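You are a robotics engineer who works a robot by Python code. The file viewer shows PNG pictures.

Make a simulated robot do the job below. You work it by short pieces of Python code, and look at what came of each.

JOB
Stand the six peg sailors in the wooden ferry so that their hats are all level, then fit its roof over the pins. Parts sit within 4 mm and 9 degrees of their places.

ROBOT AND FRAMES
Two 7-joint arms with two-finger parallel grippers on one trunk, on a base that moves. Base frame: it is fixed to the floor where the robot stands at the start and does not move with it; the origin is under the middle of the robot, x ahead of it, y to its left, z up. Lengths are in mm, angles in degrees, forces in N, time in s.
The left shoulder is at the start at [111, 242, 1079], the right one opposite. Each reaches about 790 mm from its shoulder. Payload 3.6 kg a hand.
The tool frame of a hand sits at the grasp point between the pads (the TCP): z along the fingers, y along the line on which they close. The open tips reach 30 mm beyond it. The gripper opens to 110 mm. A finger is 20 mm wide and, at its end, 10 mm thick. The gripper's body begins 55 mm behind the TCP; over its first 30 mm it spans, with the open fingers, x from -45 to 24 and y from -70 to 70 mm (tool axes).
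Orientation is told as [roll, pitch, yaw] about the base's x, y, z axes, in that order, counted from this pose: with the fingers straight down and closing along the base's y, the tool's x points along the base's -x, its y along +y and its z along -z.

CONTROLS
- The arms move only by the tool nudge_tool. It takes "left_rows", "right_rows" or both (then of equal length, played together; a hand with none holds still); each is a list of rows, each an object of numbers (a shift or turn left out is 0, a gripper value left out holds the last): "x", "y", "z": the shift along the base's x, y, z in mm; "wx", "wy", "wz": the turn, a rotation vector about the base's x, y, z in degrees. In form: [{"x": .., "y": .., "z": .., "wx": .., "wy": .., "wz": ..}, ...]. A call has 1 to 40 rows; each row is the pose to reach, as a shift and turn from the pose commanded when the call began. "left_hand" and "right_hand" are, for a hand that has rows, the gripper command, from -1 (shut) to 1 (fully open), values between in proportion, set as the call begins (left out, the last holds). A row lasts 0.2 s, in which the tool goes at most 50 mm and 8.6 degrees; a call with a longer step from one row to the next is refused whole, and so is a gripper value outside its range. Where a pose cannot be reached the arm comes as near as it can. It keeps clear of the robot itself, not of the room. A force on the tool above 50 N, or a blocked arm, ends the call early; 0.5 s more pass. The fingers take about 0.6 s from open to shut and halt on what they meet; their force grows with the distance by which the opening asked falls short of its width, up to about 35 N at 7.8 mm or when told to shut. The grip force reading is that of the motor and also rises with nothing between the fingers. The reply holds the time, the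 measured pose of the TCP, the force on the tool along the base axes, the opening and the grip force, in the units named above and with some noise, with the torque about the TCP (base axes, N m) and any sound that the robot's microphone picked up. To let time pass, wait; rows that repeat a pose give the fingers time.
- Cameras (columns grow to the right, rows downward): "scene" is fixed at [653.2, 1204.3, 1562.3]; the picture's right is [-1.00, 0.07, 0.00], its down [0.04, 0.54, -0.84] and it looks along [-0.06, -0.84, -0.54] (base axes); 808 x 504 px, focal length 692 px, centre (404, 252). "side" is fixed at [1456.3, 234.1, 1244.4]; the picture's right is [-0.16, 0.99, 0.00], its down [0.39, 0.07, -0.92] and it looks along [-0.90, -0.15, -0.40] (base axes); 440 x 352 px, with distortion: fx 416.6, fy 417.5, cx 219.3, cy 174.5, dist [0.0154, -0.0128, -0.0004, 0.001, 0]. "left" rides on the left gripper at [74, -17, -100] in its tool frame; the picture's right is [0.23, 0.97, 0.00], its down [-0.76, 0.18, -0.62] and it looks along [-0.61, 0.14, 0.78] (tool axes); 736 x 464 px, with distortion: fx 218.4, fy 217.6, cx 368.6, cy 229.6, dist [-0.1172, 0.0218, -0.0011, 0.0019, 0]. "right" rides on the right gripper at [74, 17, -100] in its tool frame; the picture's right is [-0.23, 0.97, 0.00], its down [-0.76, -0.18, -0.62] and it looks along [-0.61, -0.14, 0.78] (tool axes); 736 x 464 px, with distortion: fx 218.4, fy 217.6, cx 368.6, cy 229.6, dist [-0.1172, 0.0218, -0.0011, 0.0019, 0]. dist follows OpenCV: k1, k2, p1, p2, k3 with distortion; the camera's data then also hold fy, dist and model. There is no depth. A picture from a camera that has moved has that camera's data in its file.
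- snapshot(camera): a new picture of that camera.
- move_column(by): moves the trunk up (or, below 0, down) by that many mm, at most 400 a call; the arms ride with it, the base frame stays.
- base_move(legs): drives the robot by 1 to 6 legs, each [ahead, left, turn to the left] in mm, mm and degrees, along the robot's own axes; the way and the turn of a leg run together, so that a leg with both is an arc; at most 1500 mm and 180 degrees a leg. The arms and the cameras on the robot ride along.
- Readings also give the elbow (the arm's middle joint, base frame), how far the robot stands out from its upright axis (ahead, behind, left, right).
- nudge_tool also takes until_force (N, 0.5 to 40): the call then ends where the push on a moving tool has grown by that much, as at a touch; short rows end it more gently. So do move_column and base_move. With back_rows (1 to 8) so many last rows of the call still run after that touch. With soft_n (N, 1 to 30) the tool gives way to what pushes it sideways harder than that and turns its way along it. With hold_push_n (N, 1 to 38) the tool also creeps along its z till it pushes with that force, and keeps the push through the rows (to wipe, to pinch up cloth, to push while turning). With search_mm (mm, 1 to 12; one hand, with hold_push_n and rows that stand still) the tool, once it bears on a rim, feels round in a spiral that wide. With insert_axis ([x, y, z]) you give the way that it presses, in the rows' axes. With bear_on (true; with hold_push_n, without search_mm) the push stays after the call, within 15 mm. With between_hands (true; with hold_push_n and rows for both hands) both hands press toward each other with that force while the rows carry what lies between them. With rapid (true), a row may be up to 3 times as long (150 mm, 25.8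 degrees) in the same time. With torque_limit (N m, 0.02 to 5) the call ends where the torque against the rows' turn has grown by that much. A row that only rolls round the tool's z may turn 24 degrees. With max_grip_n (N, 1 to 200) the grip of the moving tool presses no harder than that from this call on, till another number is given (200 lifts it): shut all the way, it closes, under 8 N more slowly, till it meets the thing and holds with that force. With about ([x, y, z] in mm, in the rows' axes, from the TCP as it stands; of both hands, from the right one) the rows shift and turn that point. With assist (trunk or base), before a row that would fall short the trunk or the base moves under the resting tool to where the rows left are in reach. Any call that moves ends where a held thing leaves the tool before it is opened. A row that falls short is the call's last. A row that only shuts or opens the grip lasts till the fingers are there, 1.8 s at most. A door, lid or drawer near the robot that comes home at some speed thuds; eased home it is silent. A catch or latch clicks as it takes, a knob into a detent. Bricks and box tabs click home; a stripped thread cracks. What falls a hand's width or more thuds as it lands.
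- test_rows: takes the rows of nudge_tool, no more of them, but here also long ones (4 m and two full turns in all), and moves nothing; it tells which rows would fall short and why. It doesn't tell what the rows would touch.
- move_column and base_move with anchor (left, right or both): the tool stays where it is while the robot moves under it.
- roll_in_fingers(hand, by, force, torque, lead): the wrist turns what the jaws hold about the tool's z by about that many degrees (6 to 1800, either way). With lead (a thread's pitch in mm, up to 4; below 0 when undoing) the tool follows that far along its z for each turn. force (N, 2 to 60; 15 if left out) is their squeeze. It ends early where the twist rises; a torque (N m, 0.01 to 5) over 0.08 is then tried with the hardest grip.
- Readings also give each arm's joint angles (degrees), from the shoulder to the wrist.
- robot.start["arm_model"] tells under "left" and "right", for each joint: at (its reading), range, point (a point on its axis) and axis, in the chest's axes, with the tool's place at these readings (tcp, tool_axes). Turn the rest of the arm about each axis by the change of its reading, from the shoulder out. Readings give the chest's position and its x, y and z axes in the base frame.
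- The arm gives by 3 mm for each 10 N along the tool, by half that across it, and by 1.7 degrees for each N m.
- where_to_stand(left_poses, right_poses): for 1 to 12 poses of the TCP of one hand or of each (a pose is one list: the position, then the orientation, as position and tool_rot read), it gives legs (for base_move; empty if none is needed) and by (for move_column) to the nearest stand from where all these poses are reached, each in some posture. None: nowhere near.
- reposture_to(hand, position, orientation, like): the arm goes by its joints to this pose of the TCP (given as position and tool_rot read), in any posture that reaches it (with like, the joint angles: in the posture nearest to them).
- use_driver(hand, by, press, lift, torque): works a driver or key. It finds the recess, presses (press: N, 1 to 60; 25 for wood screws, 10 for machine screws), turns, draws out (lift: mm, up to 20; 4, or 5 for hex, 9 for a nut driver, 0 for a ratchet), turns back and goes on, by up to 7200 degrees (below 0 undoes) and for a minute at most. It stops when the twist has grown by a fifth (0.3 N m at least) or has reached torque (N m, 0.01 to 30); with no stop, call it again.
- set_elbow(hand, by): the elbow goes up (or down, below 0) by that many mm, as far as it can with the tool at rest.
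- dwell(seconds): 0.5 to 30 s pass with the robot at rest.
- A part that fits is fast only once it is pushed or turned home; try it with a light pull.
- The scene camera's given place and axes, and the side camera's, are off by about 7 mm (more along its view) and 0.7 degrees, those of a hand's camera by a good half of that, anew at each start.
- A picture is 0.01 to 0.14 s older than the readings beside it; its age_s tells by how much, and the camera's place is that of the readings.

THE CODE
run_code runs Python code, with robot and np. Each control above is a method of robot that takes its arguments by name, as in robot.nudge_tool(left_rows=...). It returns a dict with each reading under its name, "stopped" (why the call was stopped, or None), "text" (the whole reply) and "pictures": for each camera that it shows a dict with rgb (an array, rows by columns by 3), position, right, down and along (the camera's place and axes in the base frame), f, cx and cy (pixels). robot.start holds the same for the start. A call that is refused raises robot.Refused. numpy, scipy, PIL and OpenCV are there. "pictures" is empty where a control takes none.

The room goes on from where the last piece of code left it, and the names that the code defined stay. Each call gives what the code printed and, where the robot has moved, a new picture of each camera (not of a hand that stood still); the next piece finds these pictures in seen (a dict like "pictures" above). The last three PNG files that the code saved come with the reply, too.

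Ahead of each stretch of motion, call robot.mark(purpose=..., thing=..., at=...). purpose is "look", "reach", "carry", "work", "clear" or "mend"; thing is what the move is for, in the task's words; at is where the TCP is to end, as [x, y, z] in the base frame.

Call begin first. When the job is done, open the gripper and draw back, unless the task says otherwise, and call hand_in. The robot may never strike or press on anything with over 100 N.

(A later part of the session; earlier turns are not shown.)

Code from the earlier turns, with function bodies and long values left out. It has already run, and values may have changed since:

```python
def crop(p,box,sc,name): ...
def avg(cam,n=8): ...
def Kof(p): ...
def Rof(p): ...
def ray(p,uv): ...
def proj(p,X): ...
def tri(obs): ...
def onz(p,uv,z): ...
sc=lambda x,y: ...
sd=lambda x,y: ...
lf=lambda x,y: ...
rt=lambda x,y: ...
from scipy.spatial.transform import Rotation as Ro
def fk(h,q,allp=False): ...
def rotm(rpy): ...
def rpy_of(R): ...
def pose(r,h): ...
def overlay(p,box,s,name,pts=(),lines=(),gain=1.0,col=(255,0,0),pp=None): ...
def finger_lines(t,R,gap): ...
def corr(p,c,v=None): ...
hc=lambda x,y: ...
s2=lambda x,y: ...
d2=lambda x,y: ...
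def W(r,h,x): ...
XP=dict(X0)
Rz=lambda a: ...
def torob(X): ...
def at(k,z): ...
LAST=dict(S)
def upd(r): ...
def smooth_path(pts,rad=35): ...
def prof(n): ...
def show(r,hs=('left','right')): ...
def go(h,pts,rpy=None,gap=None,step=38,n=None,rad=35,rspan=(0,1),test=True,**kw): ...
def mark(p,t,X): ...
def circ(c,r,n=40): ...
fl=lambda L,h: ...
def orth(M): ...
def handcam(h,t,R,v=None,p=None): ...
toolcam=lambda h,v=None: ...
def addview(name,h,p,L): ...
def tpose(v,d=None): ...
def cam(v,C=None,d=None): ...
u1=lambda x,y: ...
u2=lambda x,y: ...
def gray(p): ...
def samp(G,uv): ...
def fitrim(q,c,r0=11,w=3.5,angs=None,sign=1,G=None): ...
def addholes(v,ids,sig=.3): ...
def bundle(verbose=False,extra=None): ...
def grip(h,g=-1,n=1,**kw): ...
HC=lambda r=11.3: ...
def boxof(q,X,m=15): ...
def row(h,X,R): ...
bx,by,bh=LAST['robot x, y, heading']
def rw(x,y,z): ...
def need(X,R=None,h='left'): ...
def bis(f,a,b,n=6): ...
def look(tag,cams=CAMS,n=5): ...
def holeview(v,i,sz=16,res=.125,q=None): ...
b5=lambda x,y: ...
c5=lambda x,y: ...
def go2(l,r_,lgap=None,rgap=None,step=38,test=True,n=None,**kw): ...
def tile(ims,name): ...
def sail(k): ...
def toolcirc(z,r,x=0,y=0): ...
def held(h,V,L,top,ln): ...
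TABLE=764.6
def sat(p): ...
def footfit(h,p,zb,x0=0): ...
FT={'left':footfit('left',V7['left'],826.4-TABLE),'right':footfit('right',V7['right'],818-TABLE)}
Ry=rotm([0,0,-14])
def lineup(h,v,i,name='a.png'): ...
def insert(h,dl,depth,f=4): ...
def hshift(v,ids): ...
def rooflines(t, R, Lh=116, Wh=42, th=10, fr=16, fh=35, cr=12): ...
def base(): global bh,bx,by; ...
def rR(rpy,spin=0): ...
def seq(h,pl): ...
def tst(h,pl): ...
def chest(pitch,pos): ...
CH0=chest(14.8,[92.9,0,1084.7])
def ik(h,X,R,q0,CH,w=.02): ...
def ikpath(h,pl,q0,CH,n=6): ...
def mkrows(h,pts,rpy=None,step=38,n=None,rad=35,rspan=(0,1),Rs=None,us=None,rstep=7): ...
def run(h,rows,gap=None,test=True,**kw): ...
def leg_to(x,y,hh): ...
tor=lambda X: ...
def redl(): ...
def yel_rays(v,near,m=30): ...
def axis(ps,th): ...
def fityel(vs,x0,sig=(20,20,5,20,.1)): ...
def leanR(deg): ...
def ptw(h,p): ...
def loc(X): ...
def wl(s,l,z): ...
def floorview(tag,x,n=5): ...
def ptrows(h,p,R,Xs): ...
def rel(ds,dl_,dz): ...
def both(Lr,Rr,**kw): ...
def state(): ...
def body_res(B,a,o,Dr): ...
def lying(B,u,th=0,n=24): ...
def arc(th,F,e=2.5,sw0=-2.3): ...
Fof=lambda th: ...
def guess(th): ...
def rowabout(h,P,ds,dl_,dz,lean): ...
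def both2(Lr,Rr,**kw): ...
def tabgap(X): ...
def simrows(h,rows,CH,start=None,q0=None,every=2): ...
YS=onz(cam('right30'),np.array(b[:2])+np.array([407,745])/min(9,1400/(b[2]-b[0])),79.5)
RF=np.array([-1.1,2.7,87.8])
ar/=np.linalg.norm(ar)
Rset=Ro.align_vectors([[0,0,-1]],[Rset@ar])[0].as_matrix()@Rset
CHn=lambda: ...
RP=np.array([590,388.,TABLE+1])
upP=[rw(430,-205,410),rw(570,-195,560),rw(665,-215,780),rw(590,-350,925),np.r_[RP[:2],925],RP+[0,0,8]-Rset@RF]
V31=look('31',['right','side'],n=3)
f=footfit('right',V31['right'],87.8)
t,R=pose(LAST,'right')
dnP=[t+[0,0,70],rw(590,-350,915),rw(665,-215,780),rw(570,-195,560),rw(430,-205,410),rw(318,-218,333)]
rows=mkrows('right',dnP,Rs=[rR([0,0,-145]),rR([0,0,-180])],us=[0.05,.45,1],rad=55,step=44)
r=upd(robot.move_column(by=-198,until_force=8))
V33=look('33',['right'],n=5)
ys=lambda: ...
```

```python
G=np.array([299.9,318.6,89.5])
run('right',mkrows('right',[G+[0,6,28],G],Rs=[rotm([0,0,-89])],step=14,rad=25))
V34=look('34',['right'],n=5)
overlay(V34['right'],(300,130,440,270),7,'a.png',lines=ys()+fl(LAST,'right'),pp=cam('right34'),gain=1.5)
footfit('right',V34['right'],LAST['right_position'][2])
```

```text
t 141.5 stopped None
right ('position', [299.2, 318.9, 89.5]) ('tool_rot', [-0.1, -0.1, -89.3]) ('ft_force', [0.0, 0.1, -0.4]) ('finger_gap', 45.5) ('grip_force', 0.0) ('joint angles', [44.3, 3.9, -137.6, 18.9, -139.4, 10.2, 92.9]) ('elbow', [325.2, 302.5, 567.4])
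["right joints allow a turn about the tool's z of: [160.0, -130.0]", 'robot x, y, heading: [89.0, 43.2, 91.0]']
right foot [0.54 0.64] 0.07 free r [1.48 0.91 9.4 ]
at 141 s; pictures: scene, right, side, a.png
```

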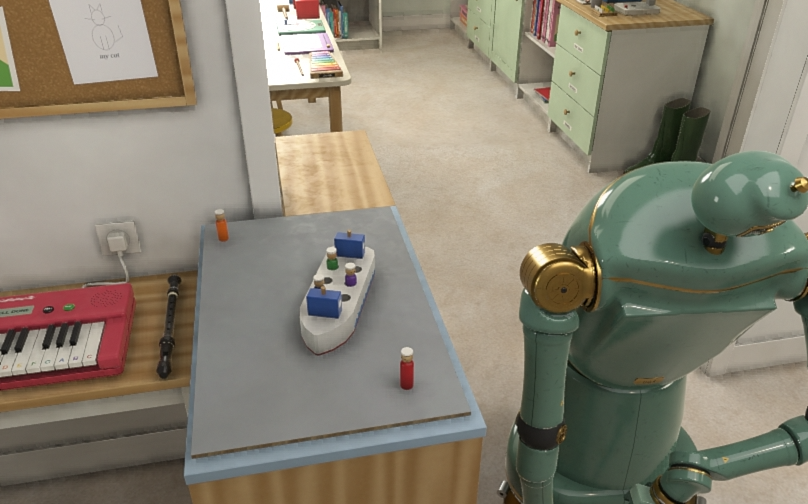

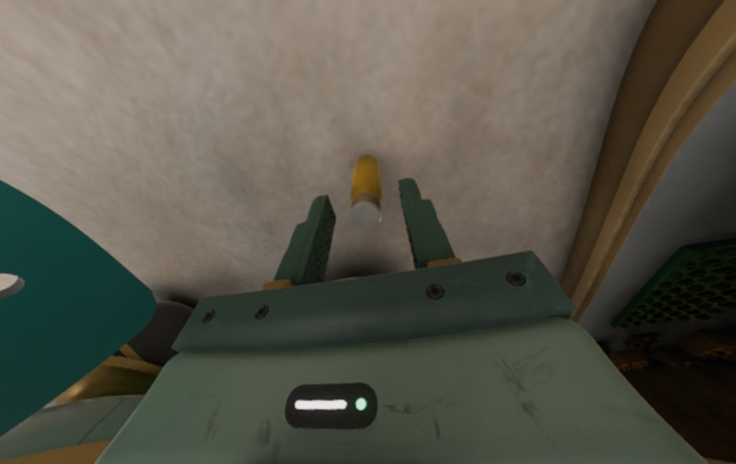

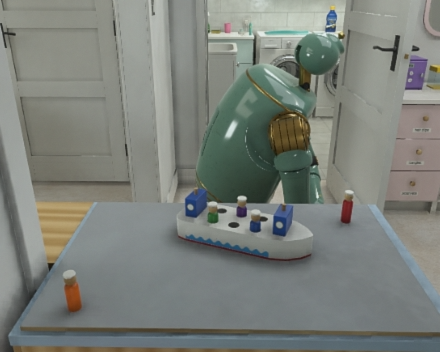

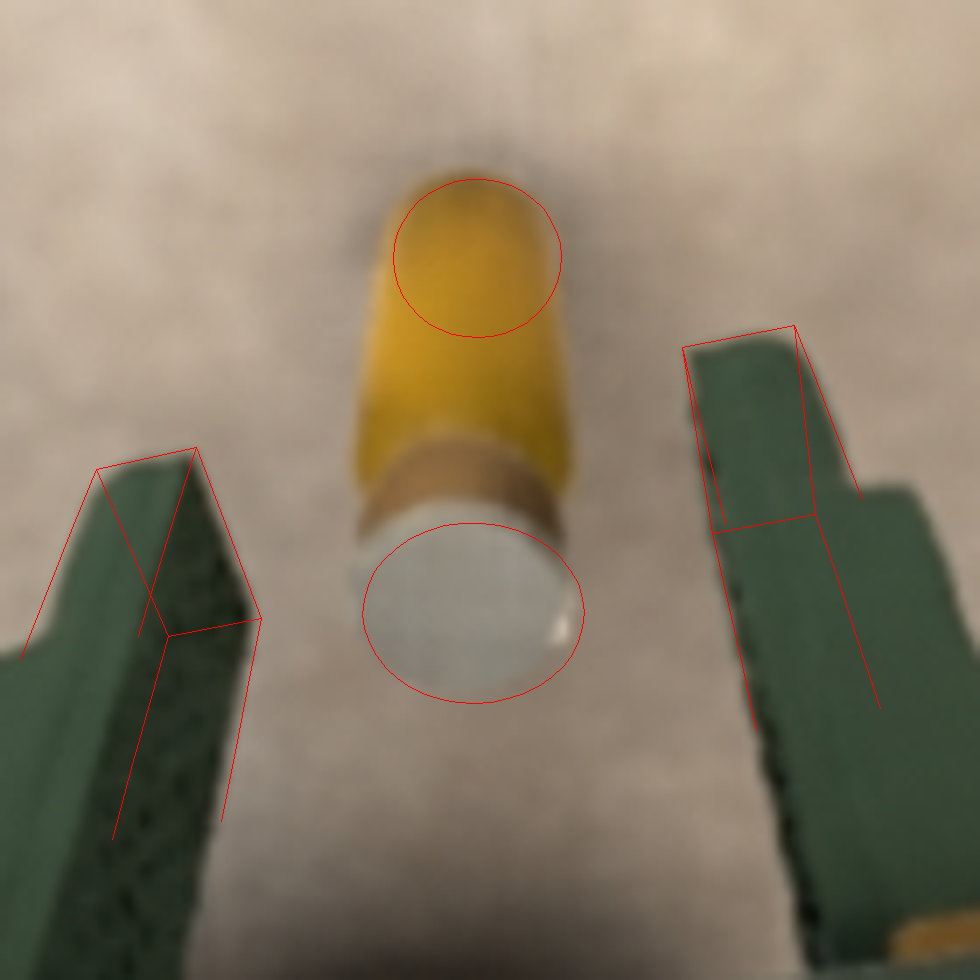

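```python
grip('right')
V35=look('35',['right'],n=4); FT['right']=footfit('right',V35['right'],90)
if 16<LAST['right_finger_gap']<21:
    mark('mend','yellow peg sailor',rw(464,-210,990))
    run('right',mkrows('right',[G+[0,4,22],rw(312,-218,136)],Rs=[rotm([0,0,-89])],step=18,rad=20))
    r=upd(robot.move_column(by=197)); show(r); base()
    V36=look('36',['right'],n=4); footfit('right',V36['right'],90)
sv=(bx,by,bh); bx,by,bh=215,140,25
pl=[(at('h4',990),-14),(at('h4',862),-14),(at('h4',930),-14),((590,388,930),0),((590,388,837),0),((590,388,960),0),(at('h0',960),-14),(at('h0',848),-14),(at('h0',930),-14),(at('orange',920),-5),(at('orange',832),-5),(at('orange',900),-5),(at('h2',950),-14),(at('h2',848),-14),((760,260,960),10),((702,151,905),-13.5)]
q=np.array([122.5,25.1,-105.4,90.7,-104.5,99.1,-129.2])
for X,y in pl:
    for _ in range(1): q=ikpath('right',[(tor(X),rotm([0,0,y-bh]))],q,CH0)
    pts=[rw(*(CH0[0]+CH0[1]@p)) for p in fk('right',q,True)[2]]; print('     door',round(min(np.linalg.norm((pts[3]+(pts[5]-pts[3])*f)[:2]-[840,-208]) for f in np.linspace(0,1,21))))
bx,by,bh=sv
```

```text
t 142.0 stopped None
right ('position', [299.7, 319.2, 89.3]) ('tool_rot', [0.0, -0.1, -89.3]) ('ft_force', [-0.5, 0.7, 2.4]) ('finger_gap', 17.5) ('grip_force', 34.9) ('joint angles', [44.0, 3.4, -138.5, 17.7, -135.7, 9.5, 90.5]) ('elbow', [325.0, 301.5, 565.5])
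["right joints allow a turn about the tool's z of: [160.0, -130.0]", 'robot x, y, heading: [89.0, 43.2, 91.0]']
right foot [-0.07 -0.06] 0.11 free r [0.81 0.25 9.39]
t 143.7 stopped None
right ('position', [301.4, 358.7, 136.7]) ('tool_rot', [0.0, -0.1, -88.8]) ('ft_force', [-0.4, -0.5, -0.3]) ('finger_gap', 17.5) ('grip_force', 34.8) ('joint angles', [58.0, 18.4, -128.7, 54.0, -162.8, 29.4, 97.0]) ('elbow', [400.0, 372.2, 601.5])
["right joints allow a turn about the tool's z of: [90.0, -290.0]", 'robot x, y, heading: [89.0, 43.2, 91.0]']
t 146.7 stopped None
left ('position', [122.7, 372.6, 526.0]) ('tool_rot', [21.9, -0.3, -94.9]) ('ft_force', [0.1, 0.1, -0.1]) ('finger_gap', 7.9) ('grip_force', 34.9) ('joint angles', [50.8, 13.4, -97.1, 83.0, 58.5, -56.2, -91.0]) ('elbow', [-205.0, 327.0, 826.0])
right ('position', [301.6, 356.9, 333.0]) ('tool_rot', [-0.1, 0.2, -88.8]) ('ft_force', [0.2, 0.5, -0.9]) ('finger_gap', 17.5) ('grip_force', 35.0) ('joint angles', [34.3, 14.1, -89.7, 33.9, -142.3, 31.9, 39.0]) ('elbow', [372.7, 265.5, 788.8])
['robot x, y, heading: [89.1, 43.3, 91.0]']
right foot [-0.2   0.31] 0.06 free r [-0.04  0.35 10.06]
   [ 464. -210.  990.] [ 133.   49. -105.  116. -105.  107. -110.] err 0.0 elbow [ 315. -458. 1179.]
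     door 160
   [ 464. -210.  862.] [ 117.   49. -110.  119. -116.   92. -100.] err 0.0 elbow [ 334. -460. 1117.]
     door 147
   [ 464. -210.  930.] [ 125.   50. -107.  119. -110.  100. -105.] err 0.0 elbow [ 324. -461. 1150.]
     door 152
   [445.  66. 930.] [ 119.    1.  -98.   93. -106.   98.  -95.] err 0.0 elbow [ 415. -220. 1153.]
     door 360
   [445.  66. 837.] [ 109.    0. -104.   93. -113.   90.  -90.] err 0.0 elbow [ 423. -214. 1096.]
     door 366
   [445.  66. 960.] [ 122.    1.  -96.   92. -104.  101.  -98.] err 0.0 elbow [ 411. -220. 1171.]
     door 359
   [ 400. -217.  960.] [ 129.   56. -102.  132. -108.  106. -101.] err 0.0 elbow [ 293. -486. 1155.]
     door 157
   [ 400. -217.  848.] [ 114.   56. -110.  133. -122.   92.  -91.] err 0.0 elbow [ 309. -484. 1103.]
     door 146
   [ 400. -217.  930.] [ 125.   57. -104.  133. -112.  102.  -98.] err 0.0 elbow [ 297. -487. 1141.]
     door 154
   [ 574. -520.  920.] [ 139.   55. -144.   69.  -90.   87. -172.] err 12.6 elbow [ 282. -489. 1169.]
     door 80
   [ 574. -520.  832.] [ 123.   56. -135.   65.  -90.   80. -172.] err 3.9 elbow [ 299. -490. 1119.]
     door 78
   [ 574. -520.  900.] [ 136.   56. -143.   69.  -90.   85. -172.] err 10.1 elbow [ 286. -490. 1159.]
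     door 79
   [ 457. -145.  950.] [ 142.   33. -122.  117.  -89.   82.  -94.] err 0.0 elbow [ 340. -393. 1232.]
     door 203
   [ 457. -145.  848.] [ 129.   31. -128.  118. -100.   70.  -83.] err 0.0 elbow [ 373. -383. 1180.]
     door 202
   [ 545. -122.  960.] [ 136.   23. -122.   93.  -86.   86. -133.] err 0.0 elbow [ 372. -343. 1222.]
     door 242
   [ 446. -196.  905.] [ 139.   42. -128.  123.  -97.   78.  -94.] err 0.0 elbow [ 325. -434. 1205.]
     door 173
at 147 s; pictures: scene, right, left, side
```

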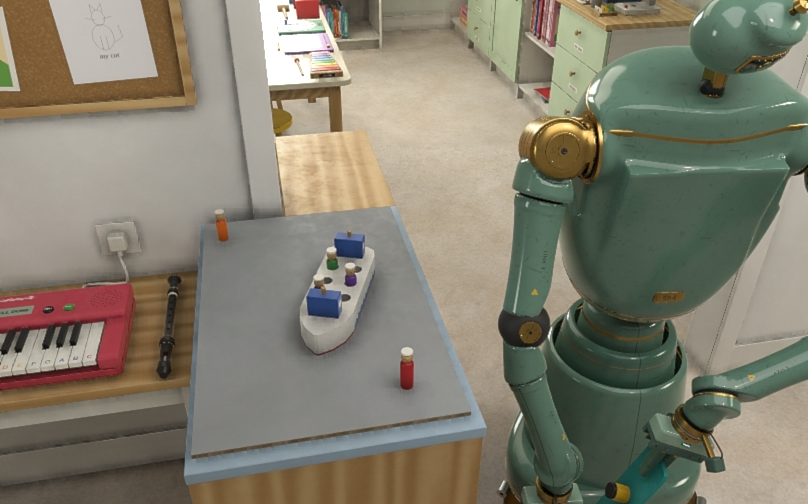

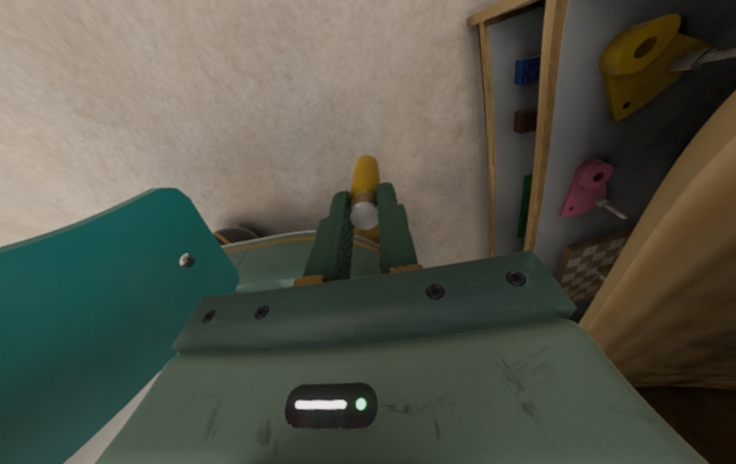

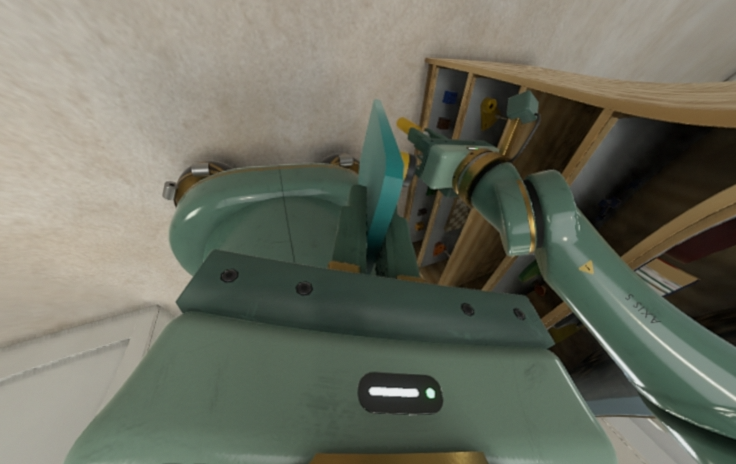

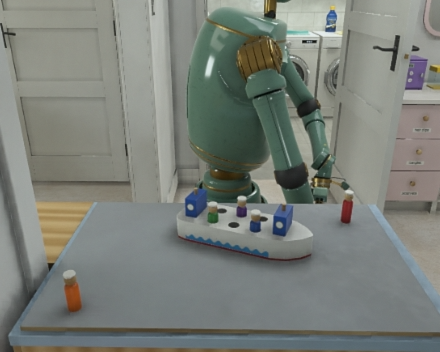

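```python
aR=dict(pts=[rw(430,-205,410),rw(570,-195,560),rw(640,-200,760),rw(560,-208,930),rw(464,-210,990)],Rs=[rR([0,0,-110]),rR([0,0,-39])],us=[0,.5,1],rad=80)
aL=dict(pts=[rw(480,70,610),rw(585,160,780),rw(595,190,935)],Rs=[rR([-35,0,-6],180),rR([-62,0,-7],180),rR([-90,0,-8],180)],rad=80)
n=len(mkrows('right',step=40,**aR)); simrows('right',mkrows('right',n=n,**aR),CHn(),every=6); simrows('left',mkrows('left',n=n,**aL),CHn(),every=6)
go2(aL,aR,step=40)
```

```text
0 [301. 363. 337.] [  35.   15.  -90.   35. -142.   33.   37.] err 0.0 elbow [376. 267. 790.] gap 123
6 [281. 535. 472.] [  61.   21.  -99.   53. -128.   55.   -8.] err 0.0 elbow [408. 373. 867.] gap 112
12 [276. 655. 670.] [  87.   24. -103.   61. -116.   76.  -58.] err 0.0 elbow [425. 441. 985.] gap 205
18 [285. 621. 892.] [ 116.   38. -106.   90. -111.   97.  -95.] err 0.0 elbow [ 491.  422. 1123.] gap 345
23 [291. 511. 990.] [ 132.   49. -104.  116. -106.  108. -111.] err 0.0 elbow [ 541.  366. 1176.] gap 359
min gap 105.56572099308103
0 [120. 376. 528.] [ 51.  14. -97.  83.  59. -55. -92.] err 0.0 elbow [-207.  329.  829.] gap 430
6 [ 38. 485. 591.] [  60.   28.  -89.   84.   90.  -49. -125.] err 0.0 elbow [-281.  353.  879.] gap 534
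12 [-36. 575. 697.] [  62.   36.  -70.   73.  133.  -68. -156.] err 0.0 elbow [-320.  350.  905.] gap 669
18 [-91. 628. 836.] [  67.   36.  -54.   59.  164.  -97. -154.] err 0.0 elbow [-322.  367.  930.] gap 734
23 [-111.  635.  935.] [  61.   27.  -20.   60.  164. -118. -130.] err 0.0 elbow [-291.  370.  905.] gap 734
min gap 430.25056159881757
t 152.1 stopped None
left ('position', [-111.1, 635.0, 937.7]) ('tool_rot', [90.1, 0.2, -96.9]) ('ft_force', [-0.5, 0.1, -0.8]) ('finger_gap', 7.9) ('grip_force', 34.4) ('joint angles', [60.0, 23.9, -14.3, 61.0, 161.0, -120.9, -125.5]) ('elbow', [-281.3, 371.7, 896.9])
right ('position', [289.7, 513.1, 990.7]) ('tool_rot', [-0.1, 0.0, 51.9]) ('ft_force', [0.6, -0.2, 0.1]) ('finger_gap', 17.5) ('grip_force', 34.6) ('joint angles', [132.6, 48.9, -104.5, 115.7, -105.2, 107.6, -110.9]) ('elbow', [540.4, 369.3, 1176.4])
["left joints allow a turn about the tool's z of: [80.0, -300.0]", "right joints allow a turn about the tool's z of: [310.0, -60.0]", 'robot x, y, heading: [89.0, 43.2, 91.0]']
at 152 s; pictures: scene, right, left, side
```

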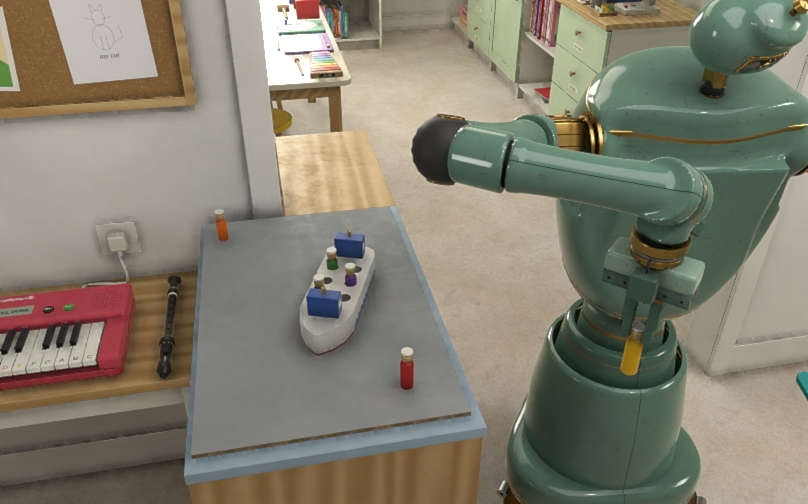

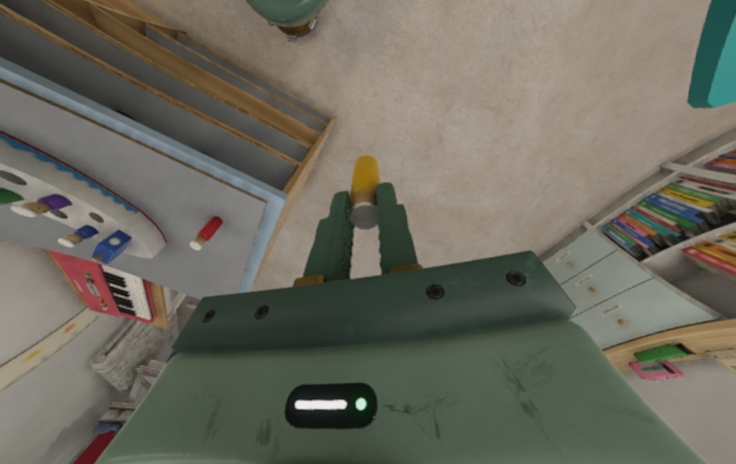

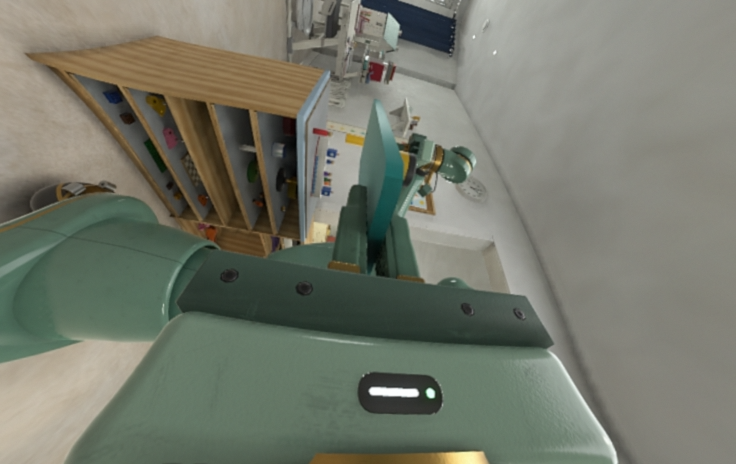

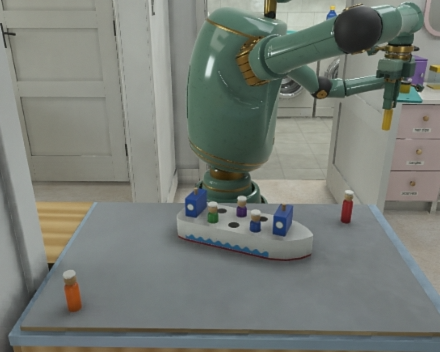

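```python
mark('carry','yellow peg sailor',at('h4',862))
lg=leg_to(213,140,25); print(lg)
r=upd(robot.base_move(legs=[lg])); show(r); base()
if r['stopped'] is None:
    V37=look('37',['right'],n=5); hs=hshift('right37',(0,2)); FT['right']=footfit('right',V37['right'],90)
    overlay(V37['right'],(260,50,480,240),5,'a.png',lines=HC(),pp=cam('right37'),gain=1.3)
```

```text
[156.3003843593474, -56.959115632535315, -66.0]
t 155.3 stopped None
left ('position', [679.6, 553.6, 936.1]) ('tool_rot', [90.1, 0.1, -163.7]) ('ft_force', [0.5, -0.9, -1.5]) ('finger_gap', 7.9) ('grip_force', 35.1) ('joint angles', [60.0, 24.0, -14.3, 61.1, 161.0, -120.8, -125.4]) ('elbow', [371.1, 605.6, 897.7])
right ('position', [723.6, 137.6, 989.4]) ('tool_rot', [-0.1, 0.0, -15.1]) ('ft_force', [0.8, 0.0, 0.0]) ('finger_gap', 17.5) ('grip_force', 35.6) ('joint angles', [132.6, 48.9, -104.5, 115.8, -105.2, 107.6, -110.8]) ('elbow', [684.0, -150.2, 1180.5])
['robot x, y, heading: [213.3, 139.5, 24.4]']
[[1.13, 0.71], [1.06, 0.39]]
right foot [-0.12  0.24] 0.15 free r [-1.03  0.17 11.01]
at 155 s; pictures: scene, right, left, side, a.png
```

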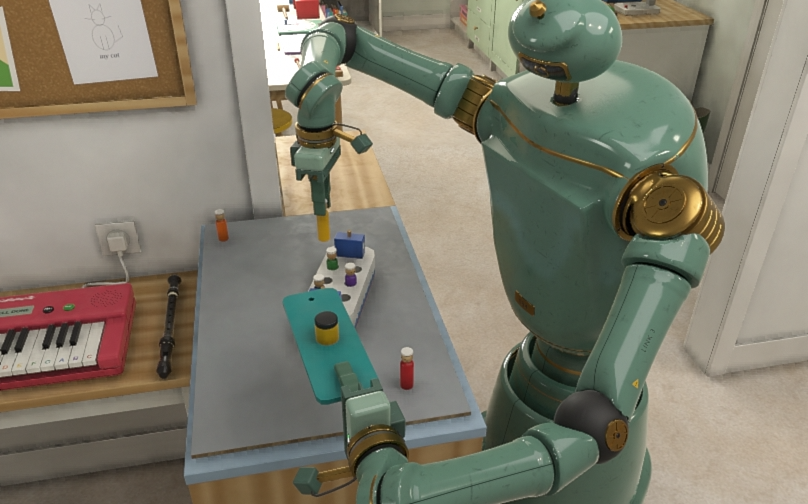

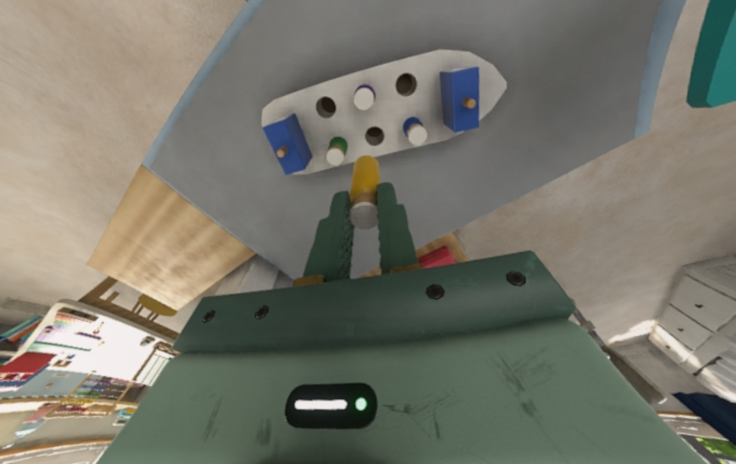

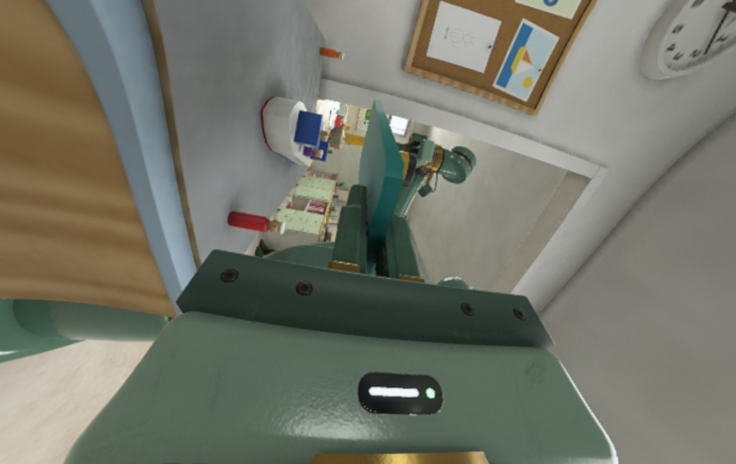

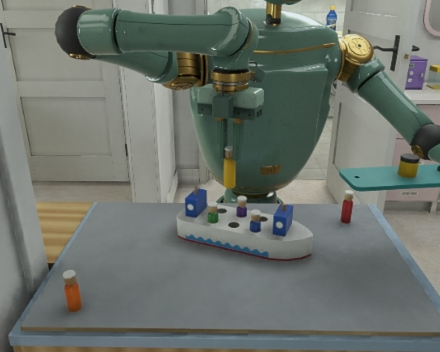

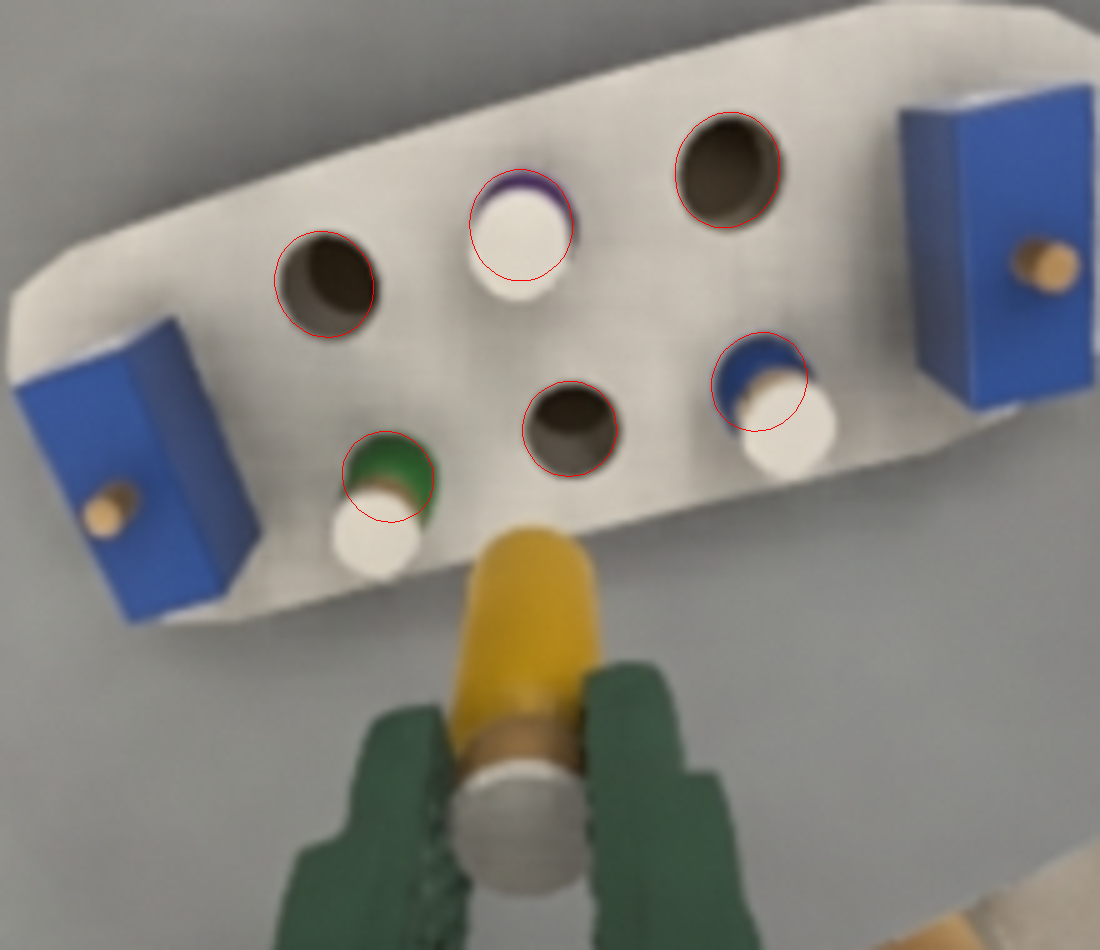

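```python
for i in (0,2,4): holeview('right37',i)
tgt=XP['h4']+[.5,.4,27]-Ry@FT['right']
go('right',[tgt+[0,0,35],tgt],[0,0,-14],step=22)
V38=look('38',['right'],n=8)
dl=lineup('right','right38',4); hs=hshift('right38',(0,2))
t,R=pose(LAST,'right'); dl2=XP['h4']+hs-(t+R@FT['right']); print(dl,dl2)
```

```text
right37 0 depth 38.0 score 0.66 max seen 49.5
right37 2 depth 31.5 score 0.42 max seen 49.5
right37 4 depth 43.5 score 0.55 max seen 49.5
t 157.0 stopped None
right ('position', [723.7, 147.4, 930.8]) ('tool_rot', [0.2, 0.1, -14.1]) ('ft_force', [0.8, 0.7, -0.2]) ('finger_gap', 17.5) ('grip_force', 34.9) ('joint angles', [124.6, 48.1, -106.0, 117.2, -109.4, 99.8, -105.9]) ('elbow', [697.9, -142.1, 1148.6])
["right joints allow a turn about the tool's z of: [310.0, -70.0]", 'robot x, y, heading: [213.2, 139.5, 24.4]']
hole [724.57 146.45 812.79] 11.26 0.07 vs model [0.37 0.26 0.  ] foot [723.8  147.95 840.8 ] delta [  0.77  -1.5  -28.01]
[[0.49, 0.24], [0.55, 0.25]]
[  0.77  -1.5  -28.01] [  0.93  -1.52 -28.01]
at 157 s; pictures: scene, right, side, a.png
```

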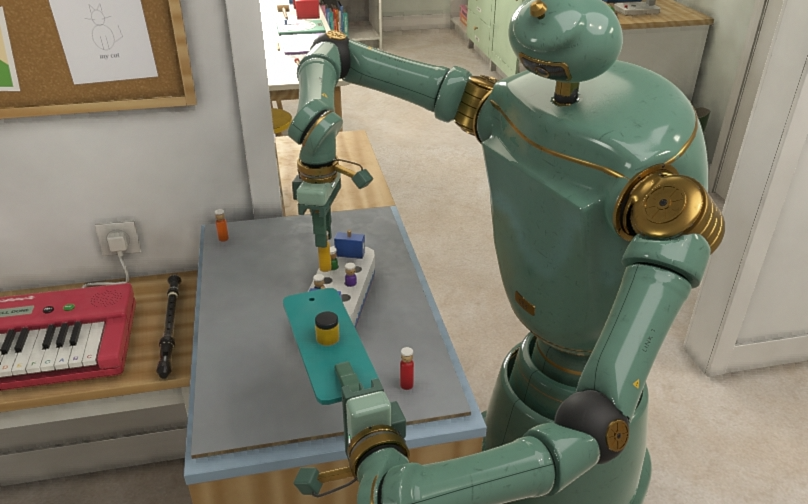

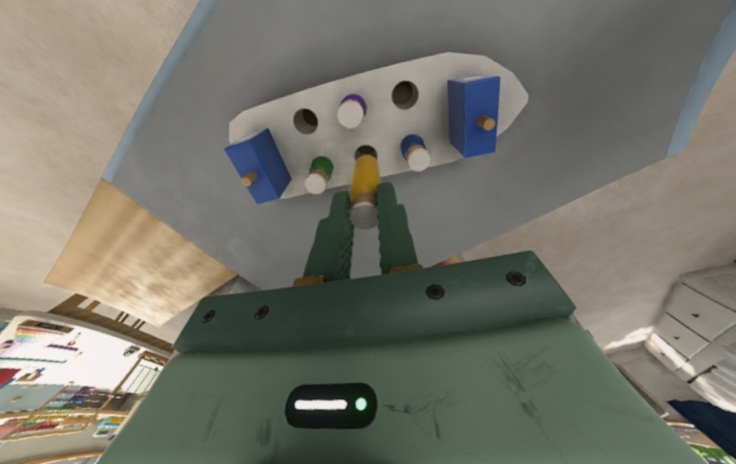

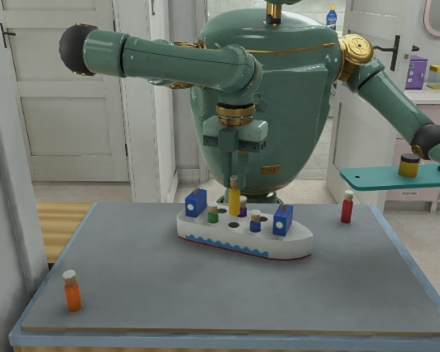

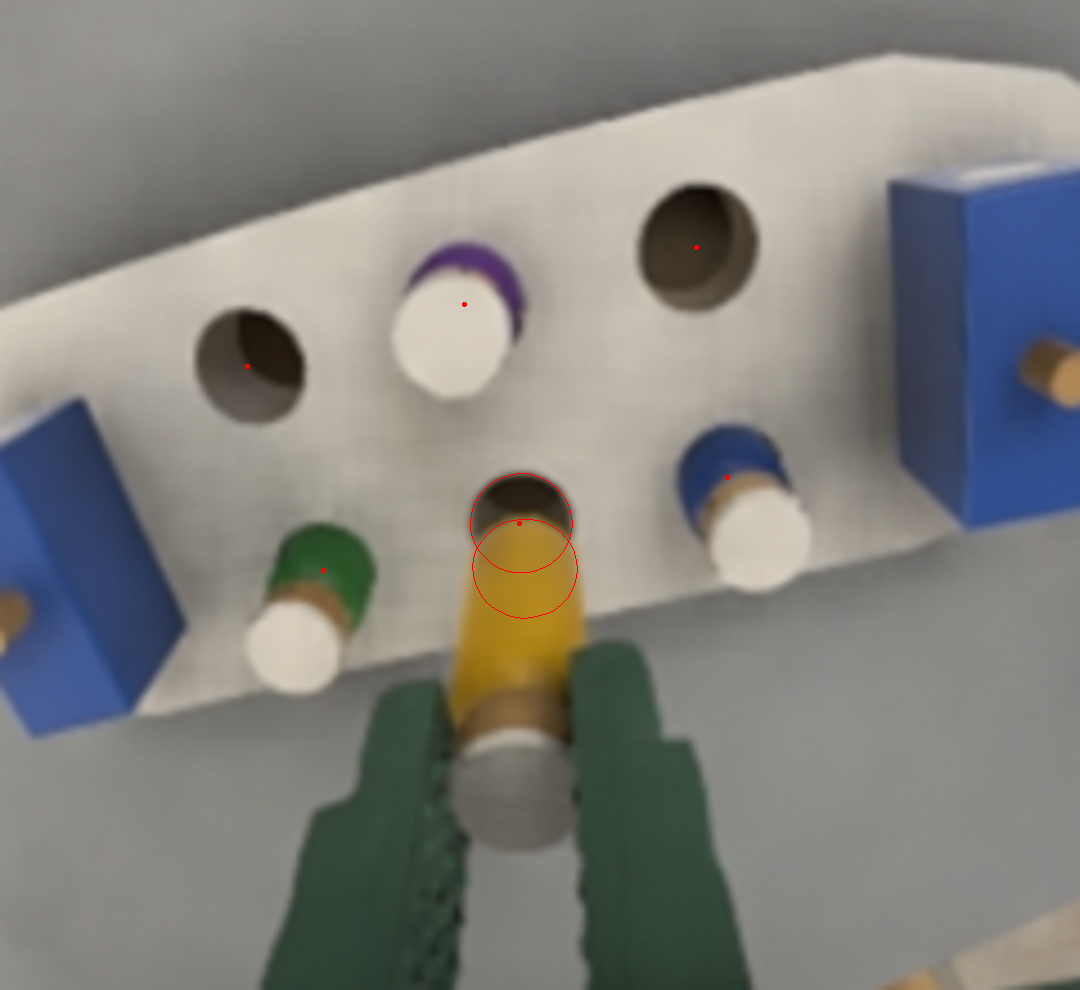

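```python
insert('right',dl+[-.4,0.3,0],39.5,f=5)
```

```text
t 159.0 stopped stopped in row 8 (right hand): the force on the tool changed by as much as was asked; the commanded pose now lies on the row's line, as far along as the tool got
right ('position', [725.5, 145.9, 902.2]) ('tool_rot', [0.1, 0.1, -14.0]) ('ft_force', [0.4, -0.1, 0.0]) ('finger_gap', 17.5) ('grip_force', 35.4) ('joint angles', [121.3, 48.5, -107.2, 117.7, -111.8, 96.8, -104.2]) ('elbow', [703.4, -143.2, 1137.9])
["right joints allow a turn about the tool's z of: [310.0, -70.0]", 'robot x, y, heading: [213.2, 139.5, 24.4]', "stopped in row 8 (right hand): the force on the tool changed by as much as was asked; the commanded pose now lies on the row's line, as far along as the tool got"]
went in 0.593185293389638 of 39.5 [-0.01, 0.06, -0.03]
at 159 s; pictures: scene, right, side
```

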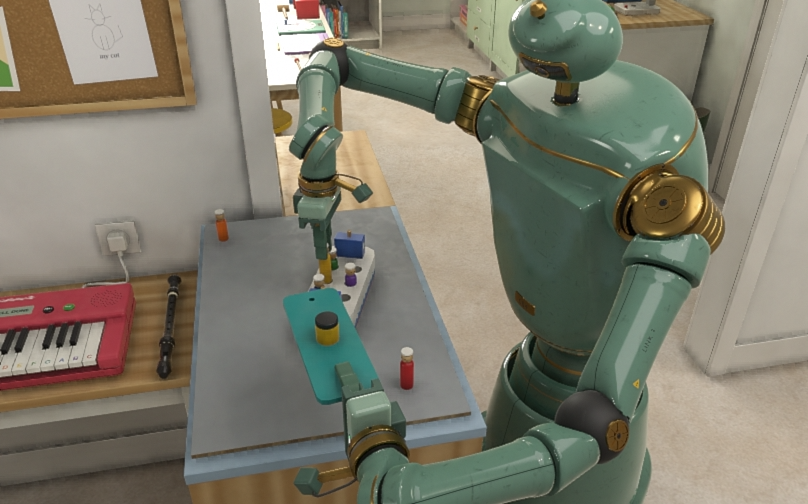

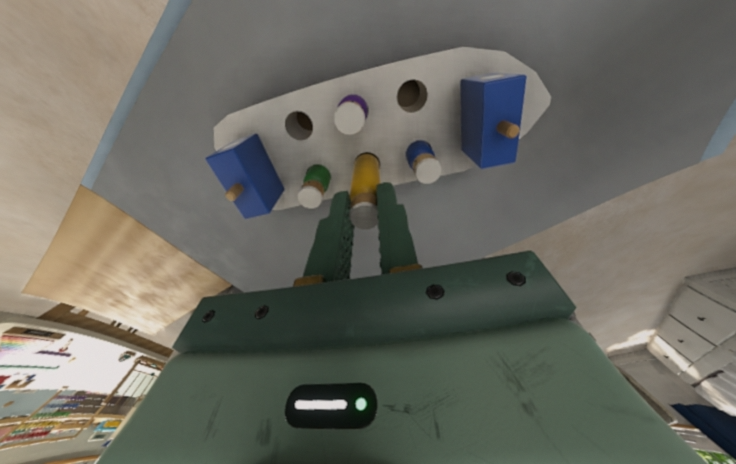

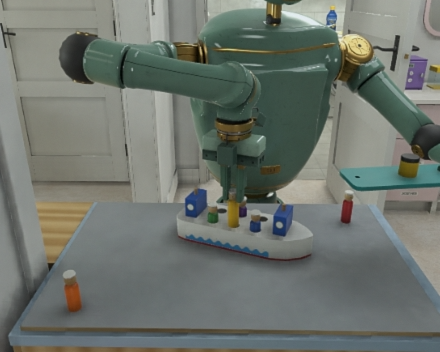

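```python
def rimlook(tag,i,others):
    V=look(tag,['right'],n=8); q=cam('right'+tag); t,R=tpose('right'+tag)
    if others: c=XP['h%d'%i]+hshift('right'+tag,others)
    else: c=XP['h%d'%i]
    f=t+R@FT['right']; print(c,f,c-f); b=boxof(q,[circ(c,11)],14)
    tile([overlay(q,b,14,None,gain=1.6),overlay(q,b,14,None,lines=[circ(c,11.35),circ(f+[0,0,2],10.2)],gain=1.6)],'a.png'); return c-f
rimlook('39',4,(0,2))
```

```text
[[1.12, 1.04], [0.94, 0.43]]
[725.23 146.92 812.79] [725.56 146.3  812.2 ] [-0.33  0.62  0.59]
at 159 s; pictures: a.png
```

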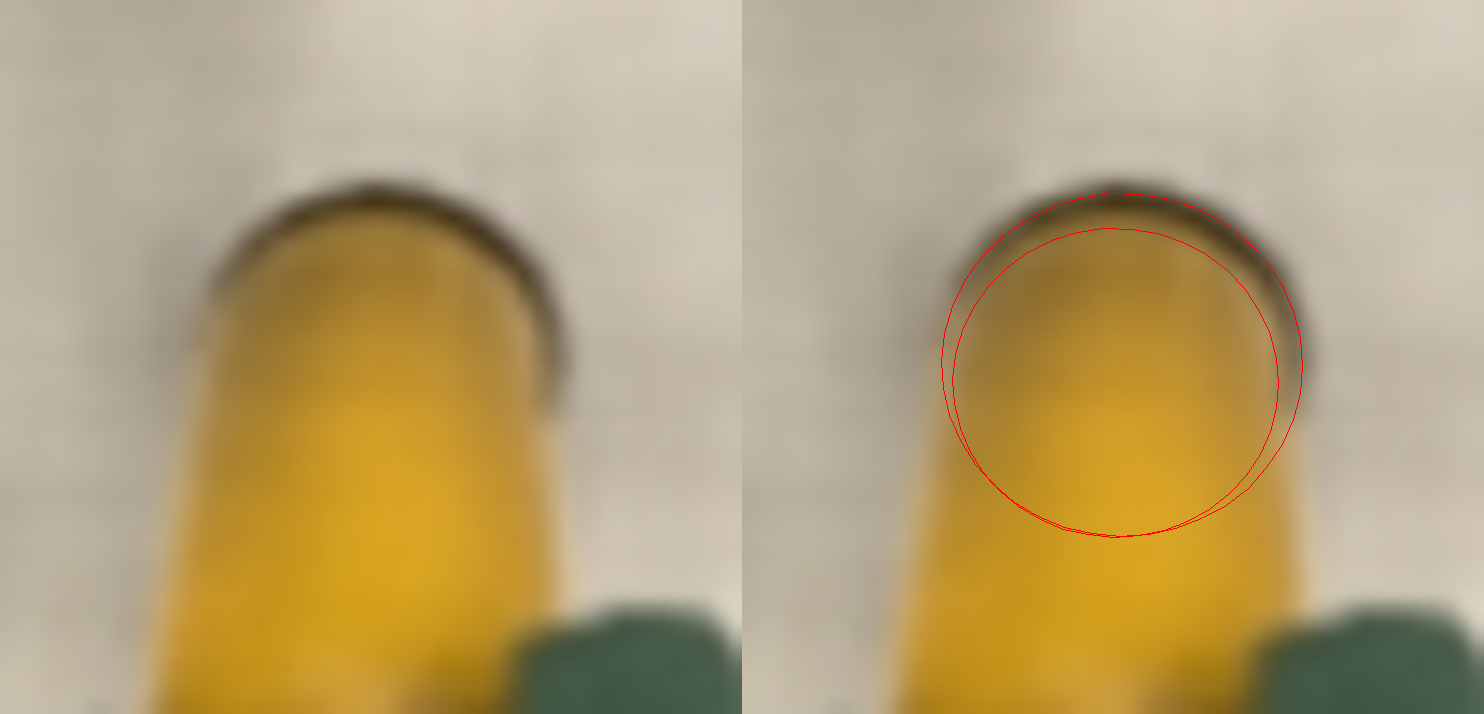

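```python
rows=[dict(x=-1.,y=.8,z=0)]+[dict(x=-1.,y=.8,z=-z) for z in (3,8,13,18,23,28,33,37,40)]
r=upd(robot.nudge_tool(right_rows=rows,until_force=7)); show(r,['right']); print(902.8-LAST['right_position'][2])
```

```text
t 161.4 stopped None
right ('position', [724.0, 145.8, 864.7]) ('tool_rot', [0.1, 0.2, -14.1]) ('ft_force', [-0.8, 0.6, 1.8]) ('finger_gap', 17.5) ('grip_force', 34.8) ('joint angles', [116.3, 48.1, -108.7, 117.7, -115.2, 92.4, -101.3]) ('elbow', [705.9, -140.5, 1115.6])
["right joints allow a turn about the tool's z of: [300.0, -70.0]", 'robot x, y, heading: [213.2, 139.5, 24.4]']
38.09999999999991
at 161 s; pictures: scene, right, side
```

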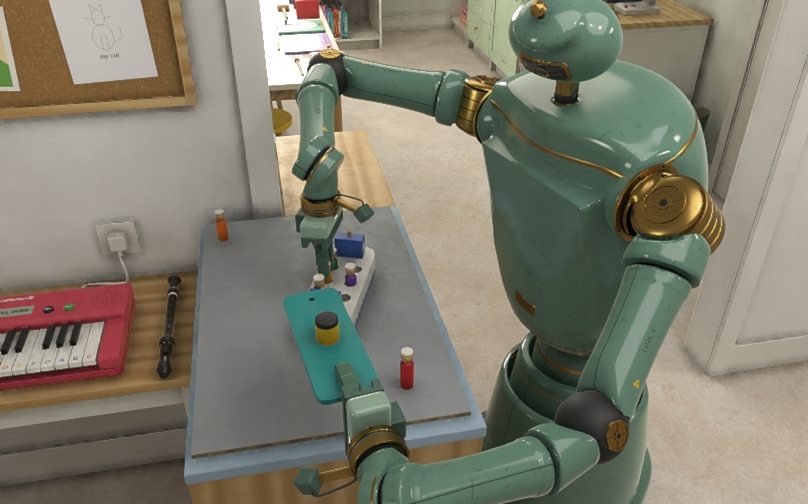

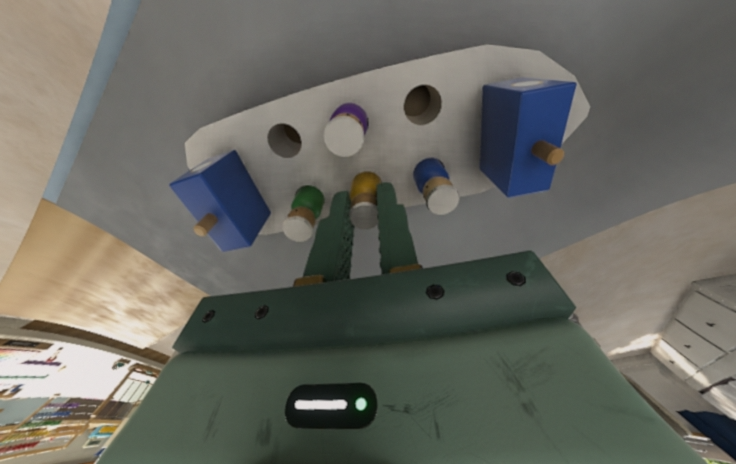

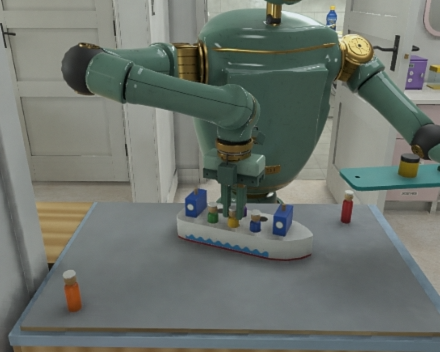

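```python
mark('clear','yellow peg sailor',at('h4',920))
grip('right',38/55-1)
XP['red']=np.array([590.3,386,841.3])
mark('reach','red peg sailor',at('red',838))
t,R=pose(LAST,'right')
go('right',[np.r_[t[:2],930],[630,270,935],at('red',930),at('red',888)],[0,0,-14],rad=35)
V40=look('40',['right','side'],n=4)
overlay(V40['right'],(310,120,430,250),6.3,'b.png',lines=fl(LAST,'right')+sail('red'),pp=cam('right40'),gain=1.4)
```

```text
t 161.9 stopped None
right ('position', [723.6, 144.7, 862.8]) ('tool_rot', [0.0, -0.1, -14.1]) ('ft_force', [-0.5, 0.0, -0.1]) ('finger_gap', 37.3) ('grip_force', 0.1) ('joint angles', [116.4, 48.2, -108.9, 118.2, -115.7, 92.4, -100.6]) ('elbow', [705.9, -140.5, 1115.6])
["right joints allow a turn about the tool's z of: [300.0, -70.0]", 'robot x, y, heading: [213.2, 139.5, 24.4]']
t 164.7 stopped None
right ('position', [589.3, 386.7, 888.7]) ('tool_rot', [-0.1, 0.0, -14.0]) ('ft_force', [0.1, 0.7, -0.5]) ('finger_gap', 37.3) ('grip_force', 0.1) ('joint angles', [113.8, 0.1, -99.7, 92.3, -110.2, 96.0, -80.1]) ('elbow', [684.5, 117.1, 1122.7])
["right joints allow a turn about the tool's z of: [280.0, -90.0]", 'robot x, y, heading: [213.2, 139.5, 24.4]']
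at 165 s; pictures: scene, right, side, b.png
```

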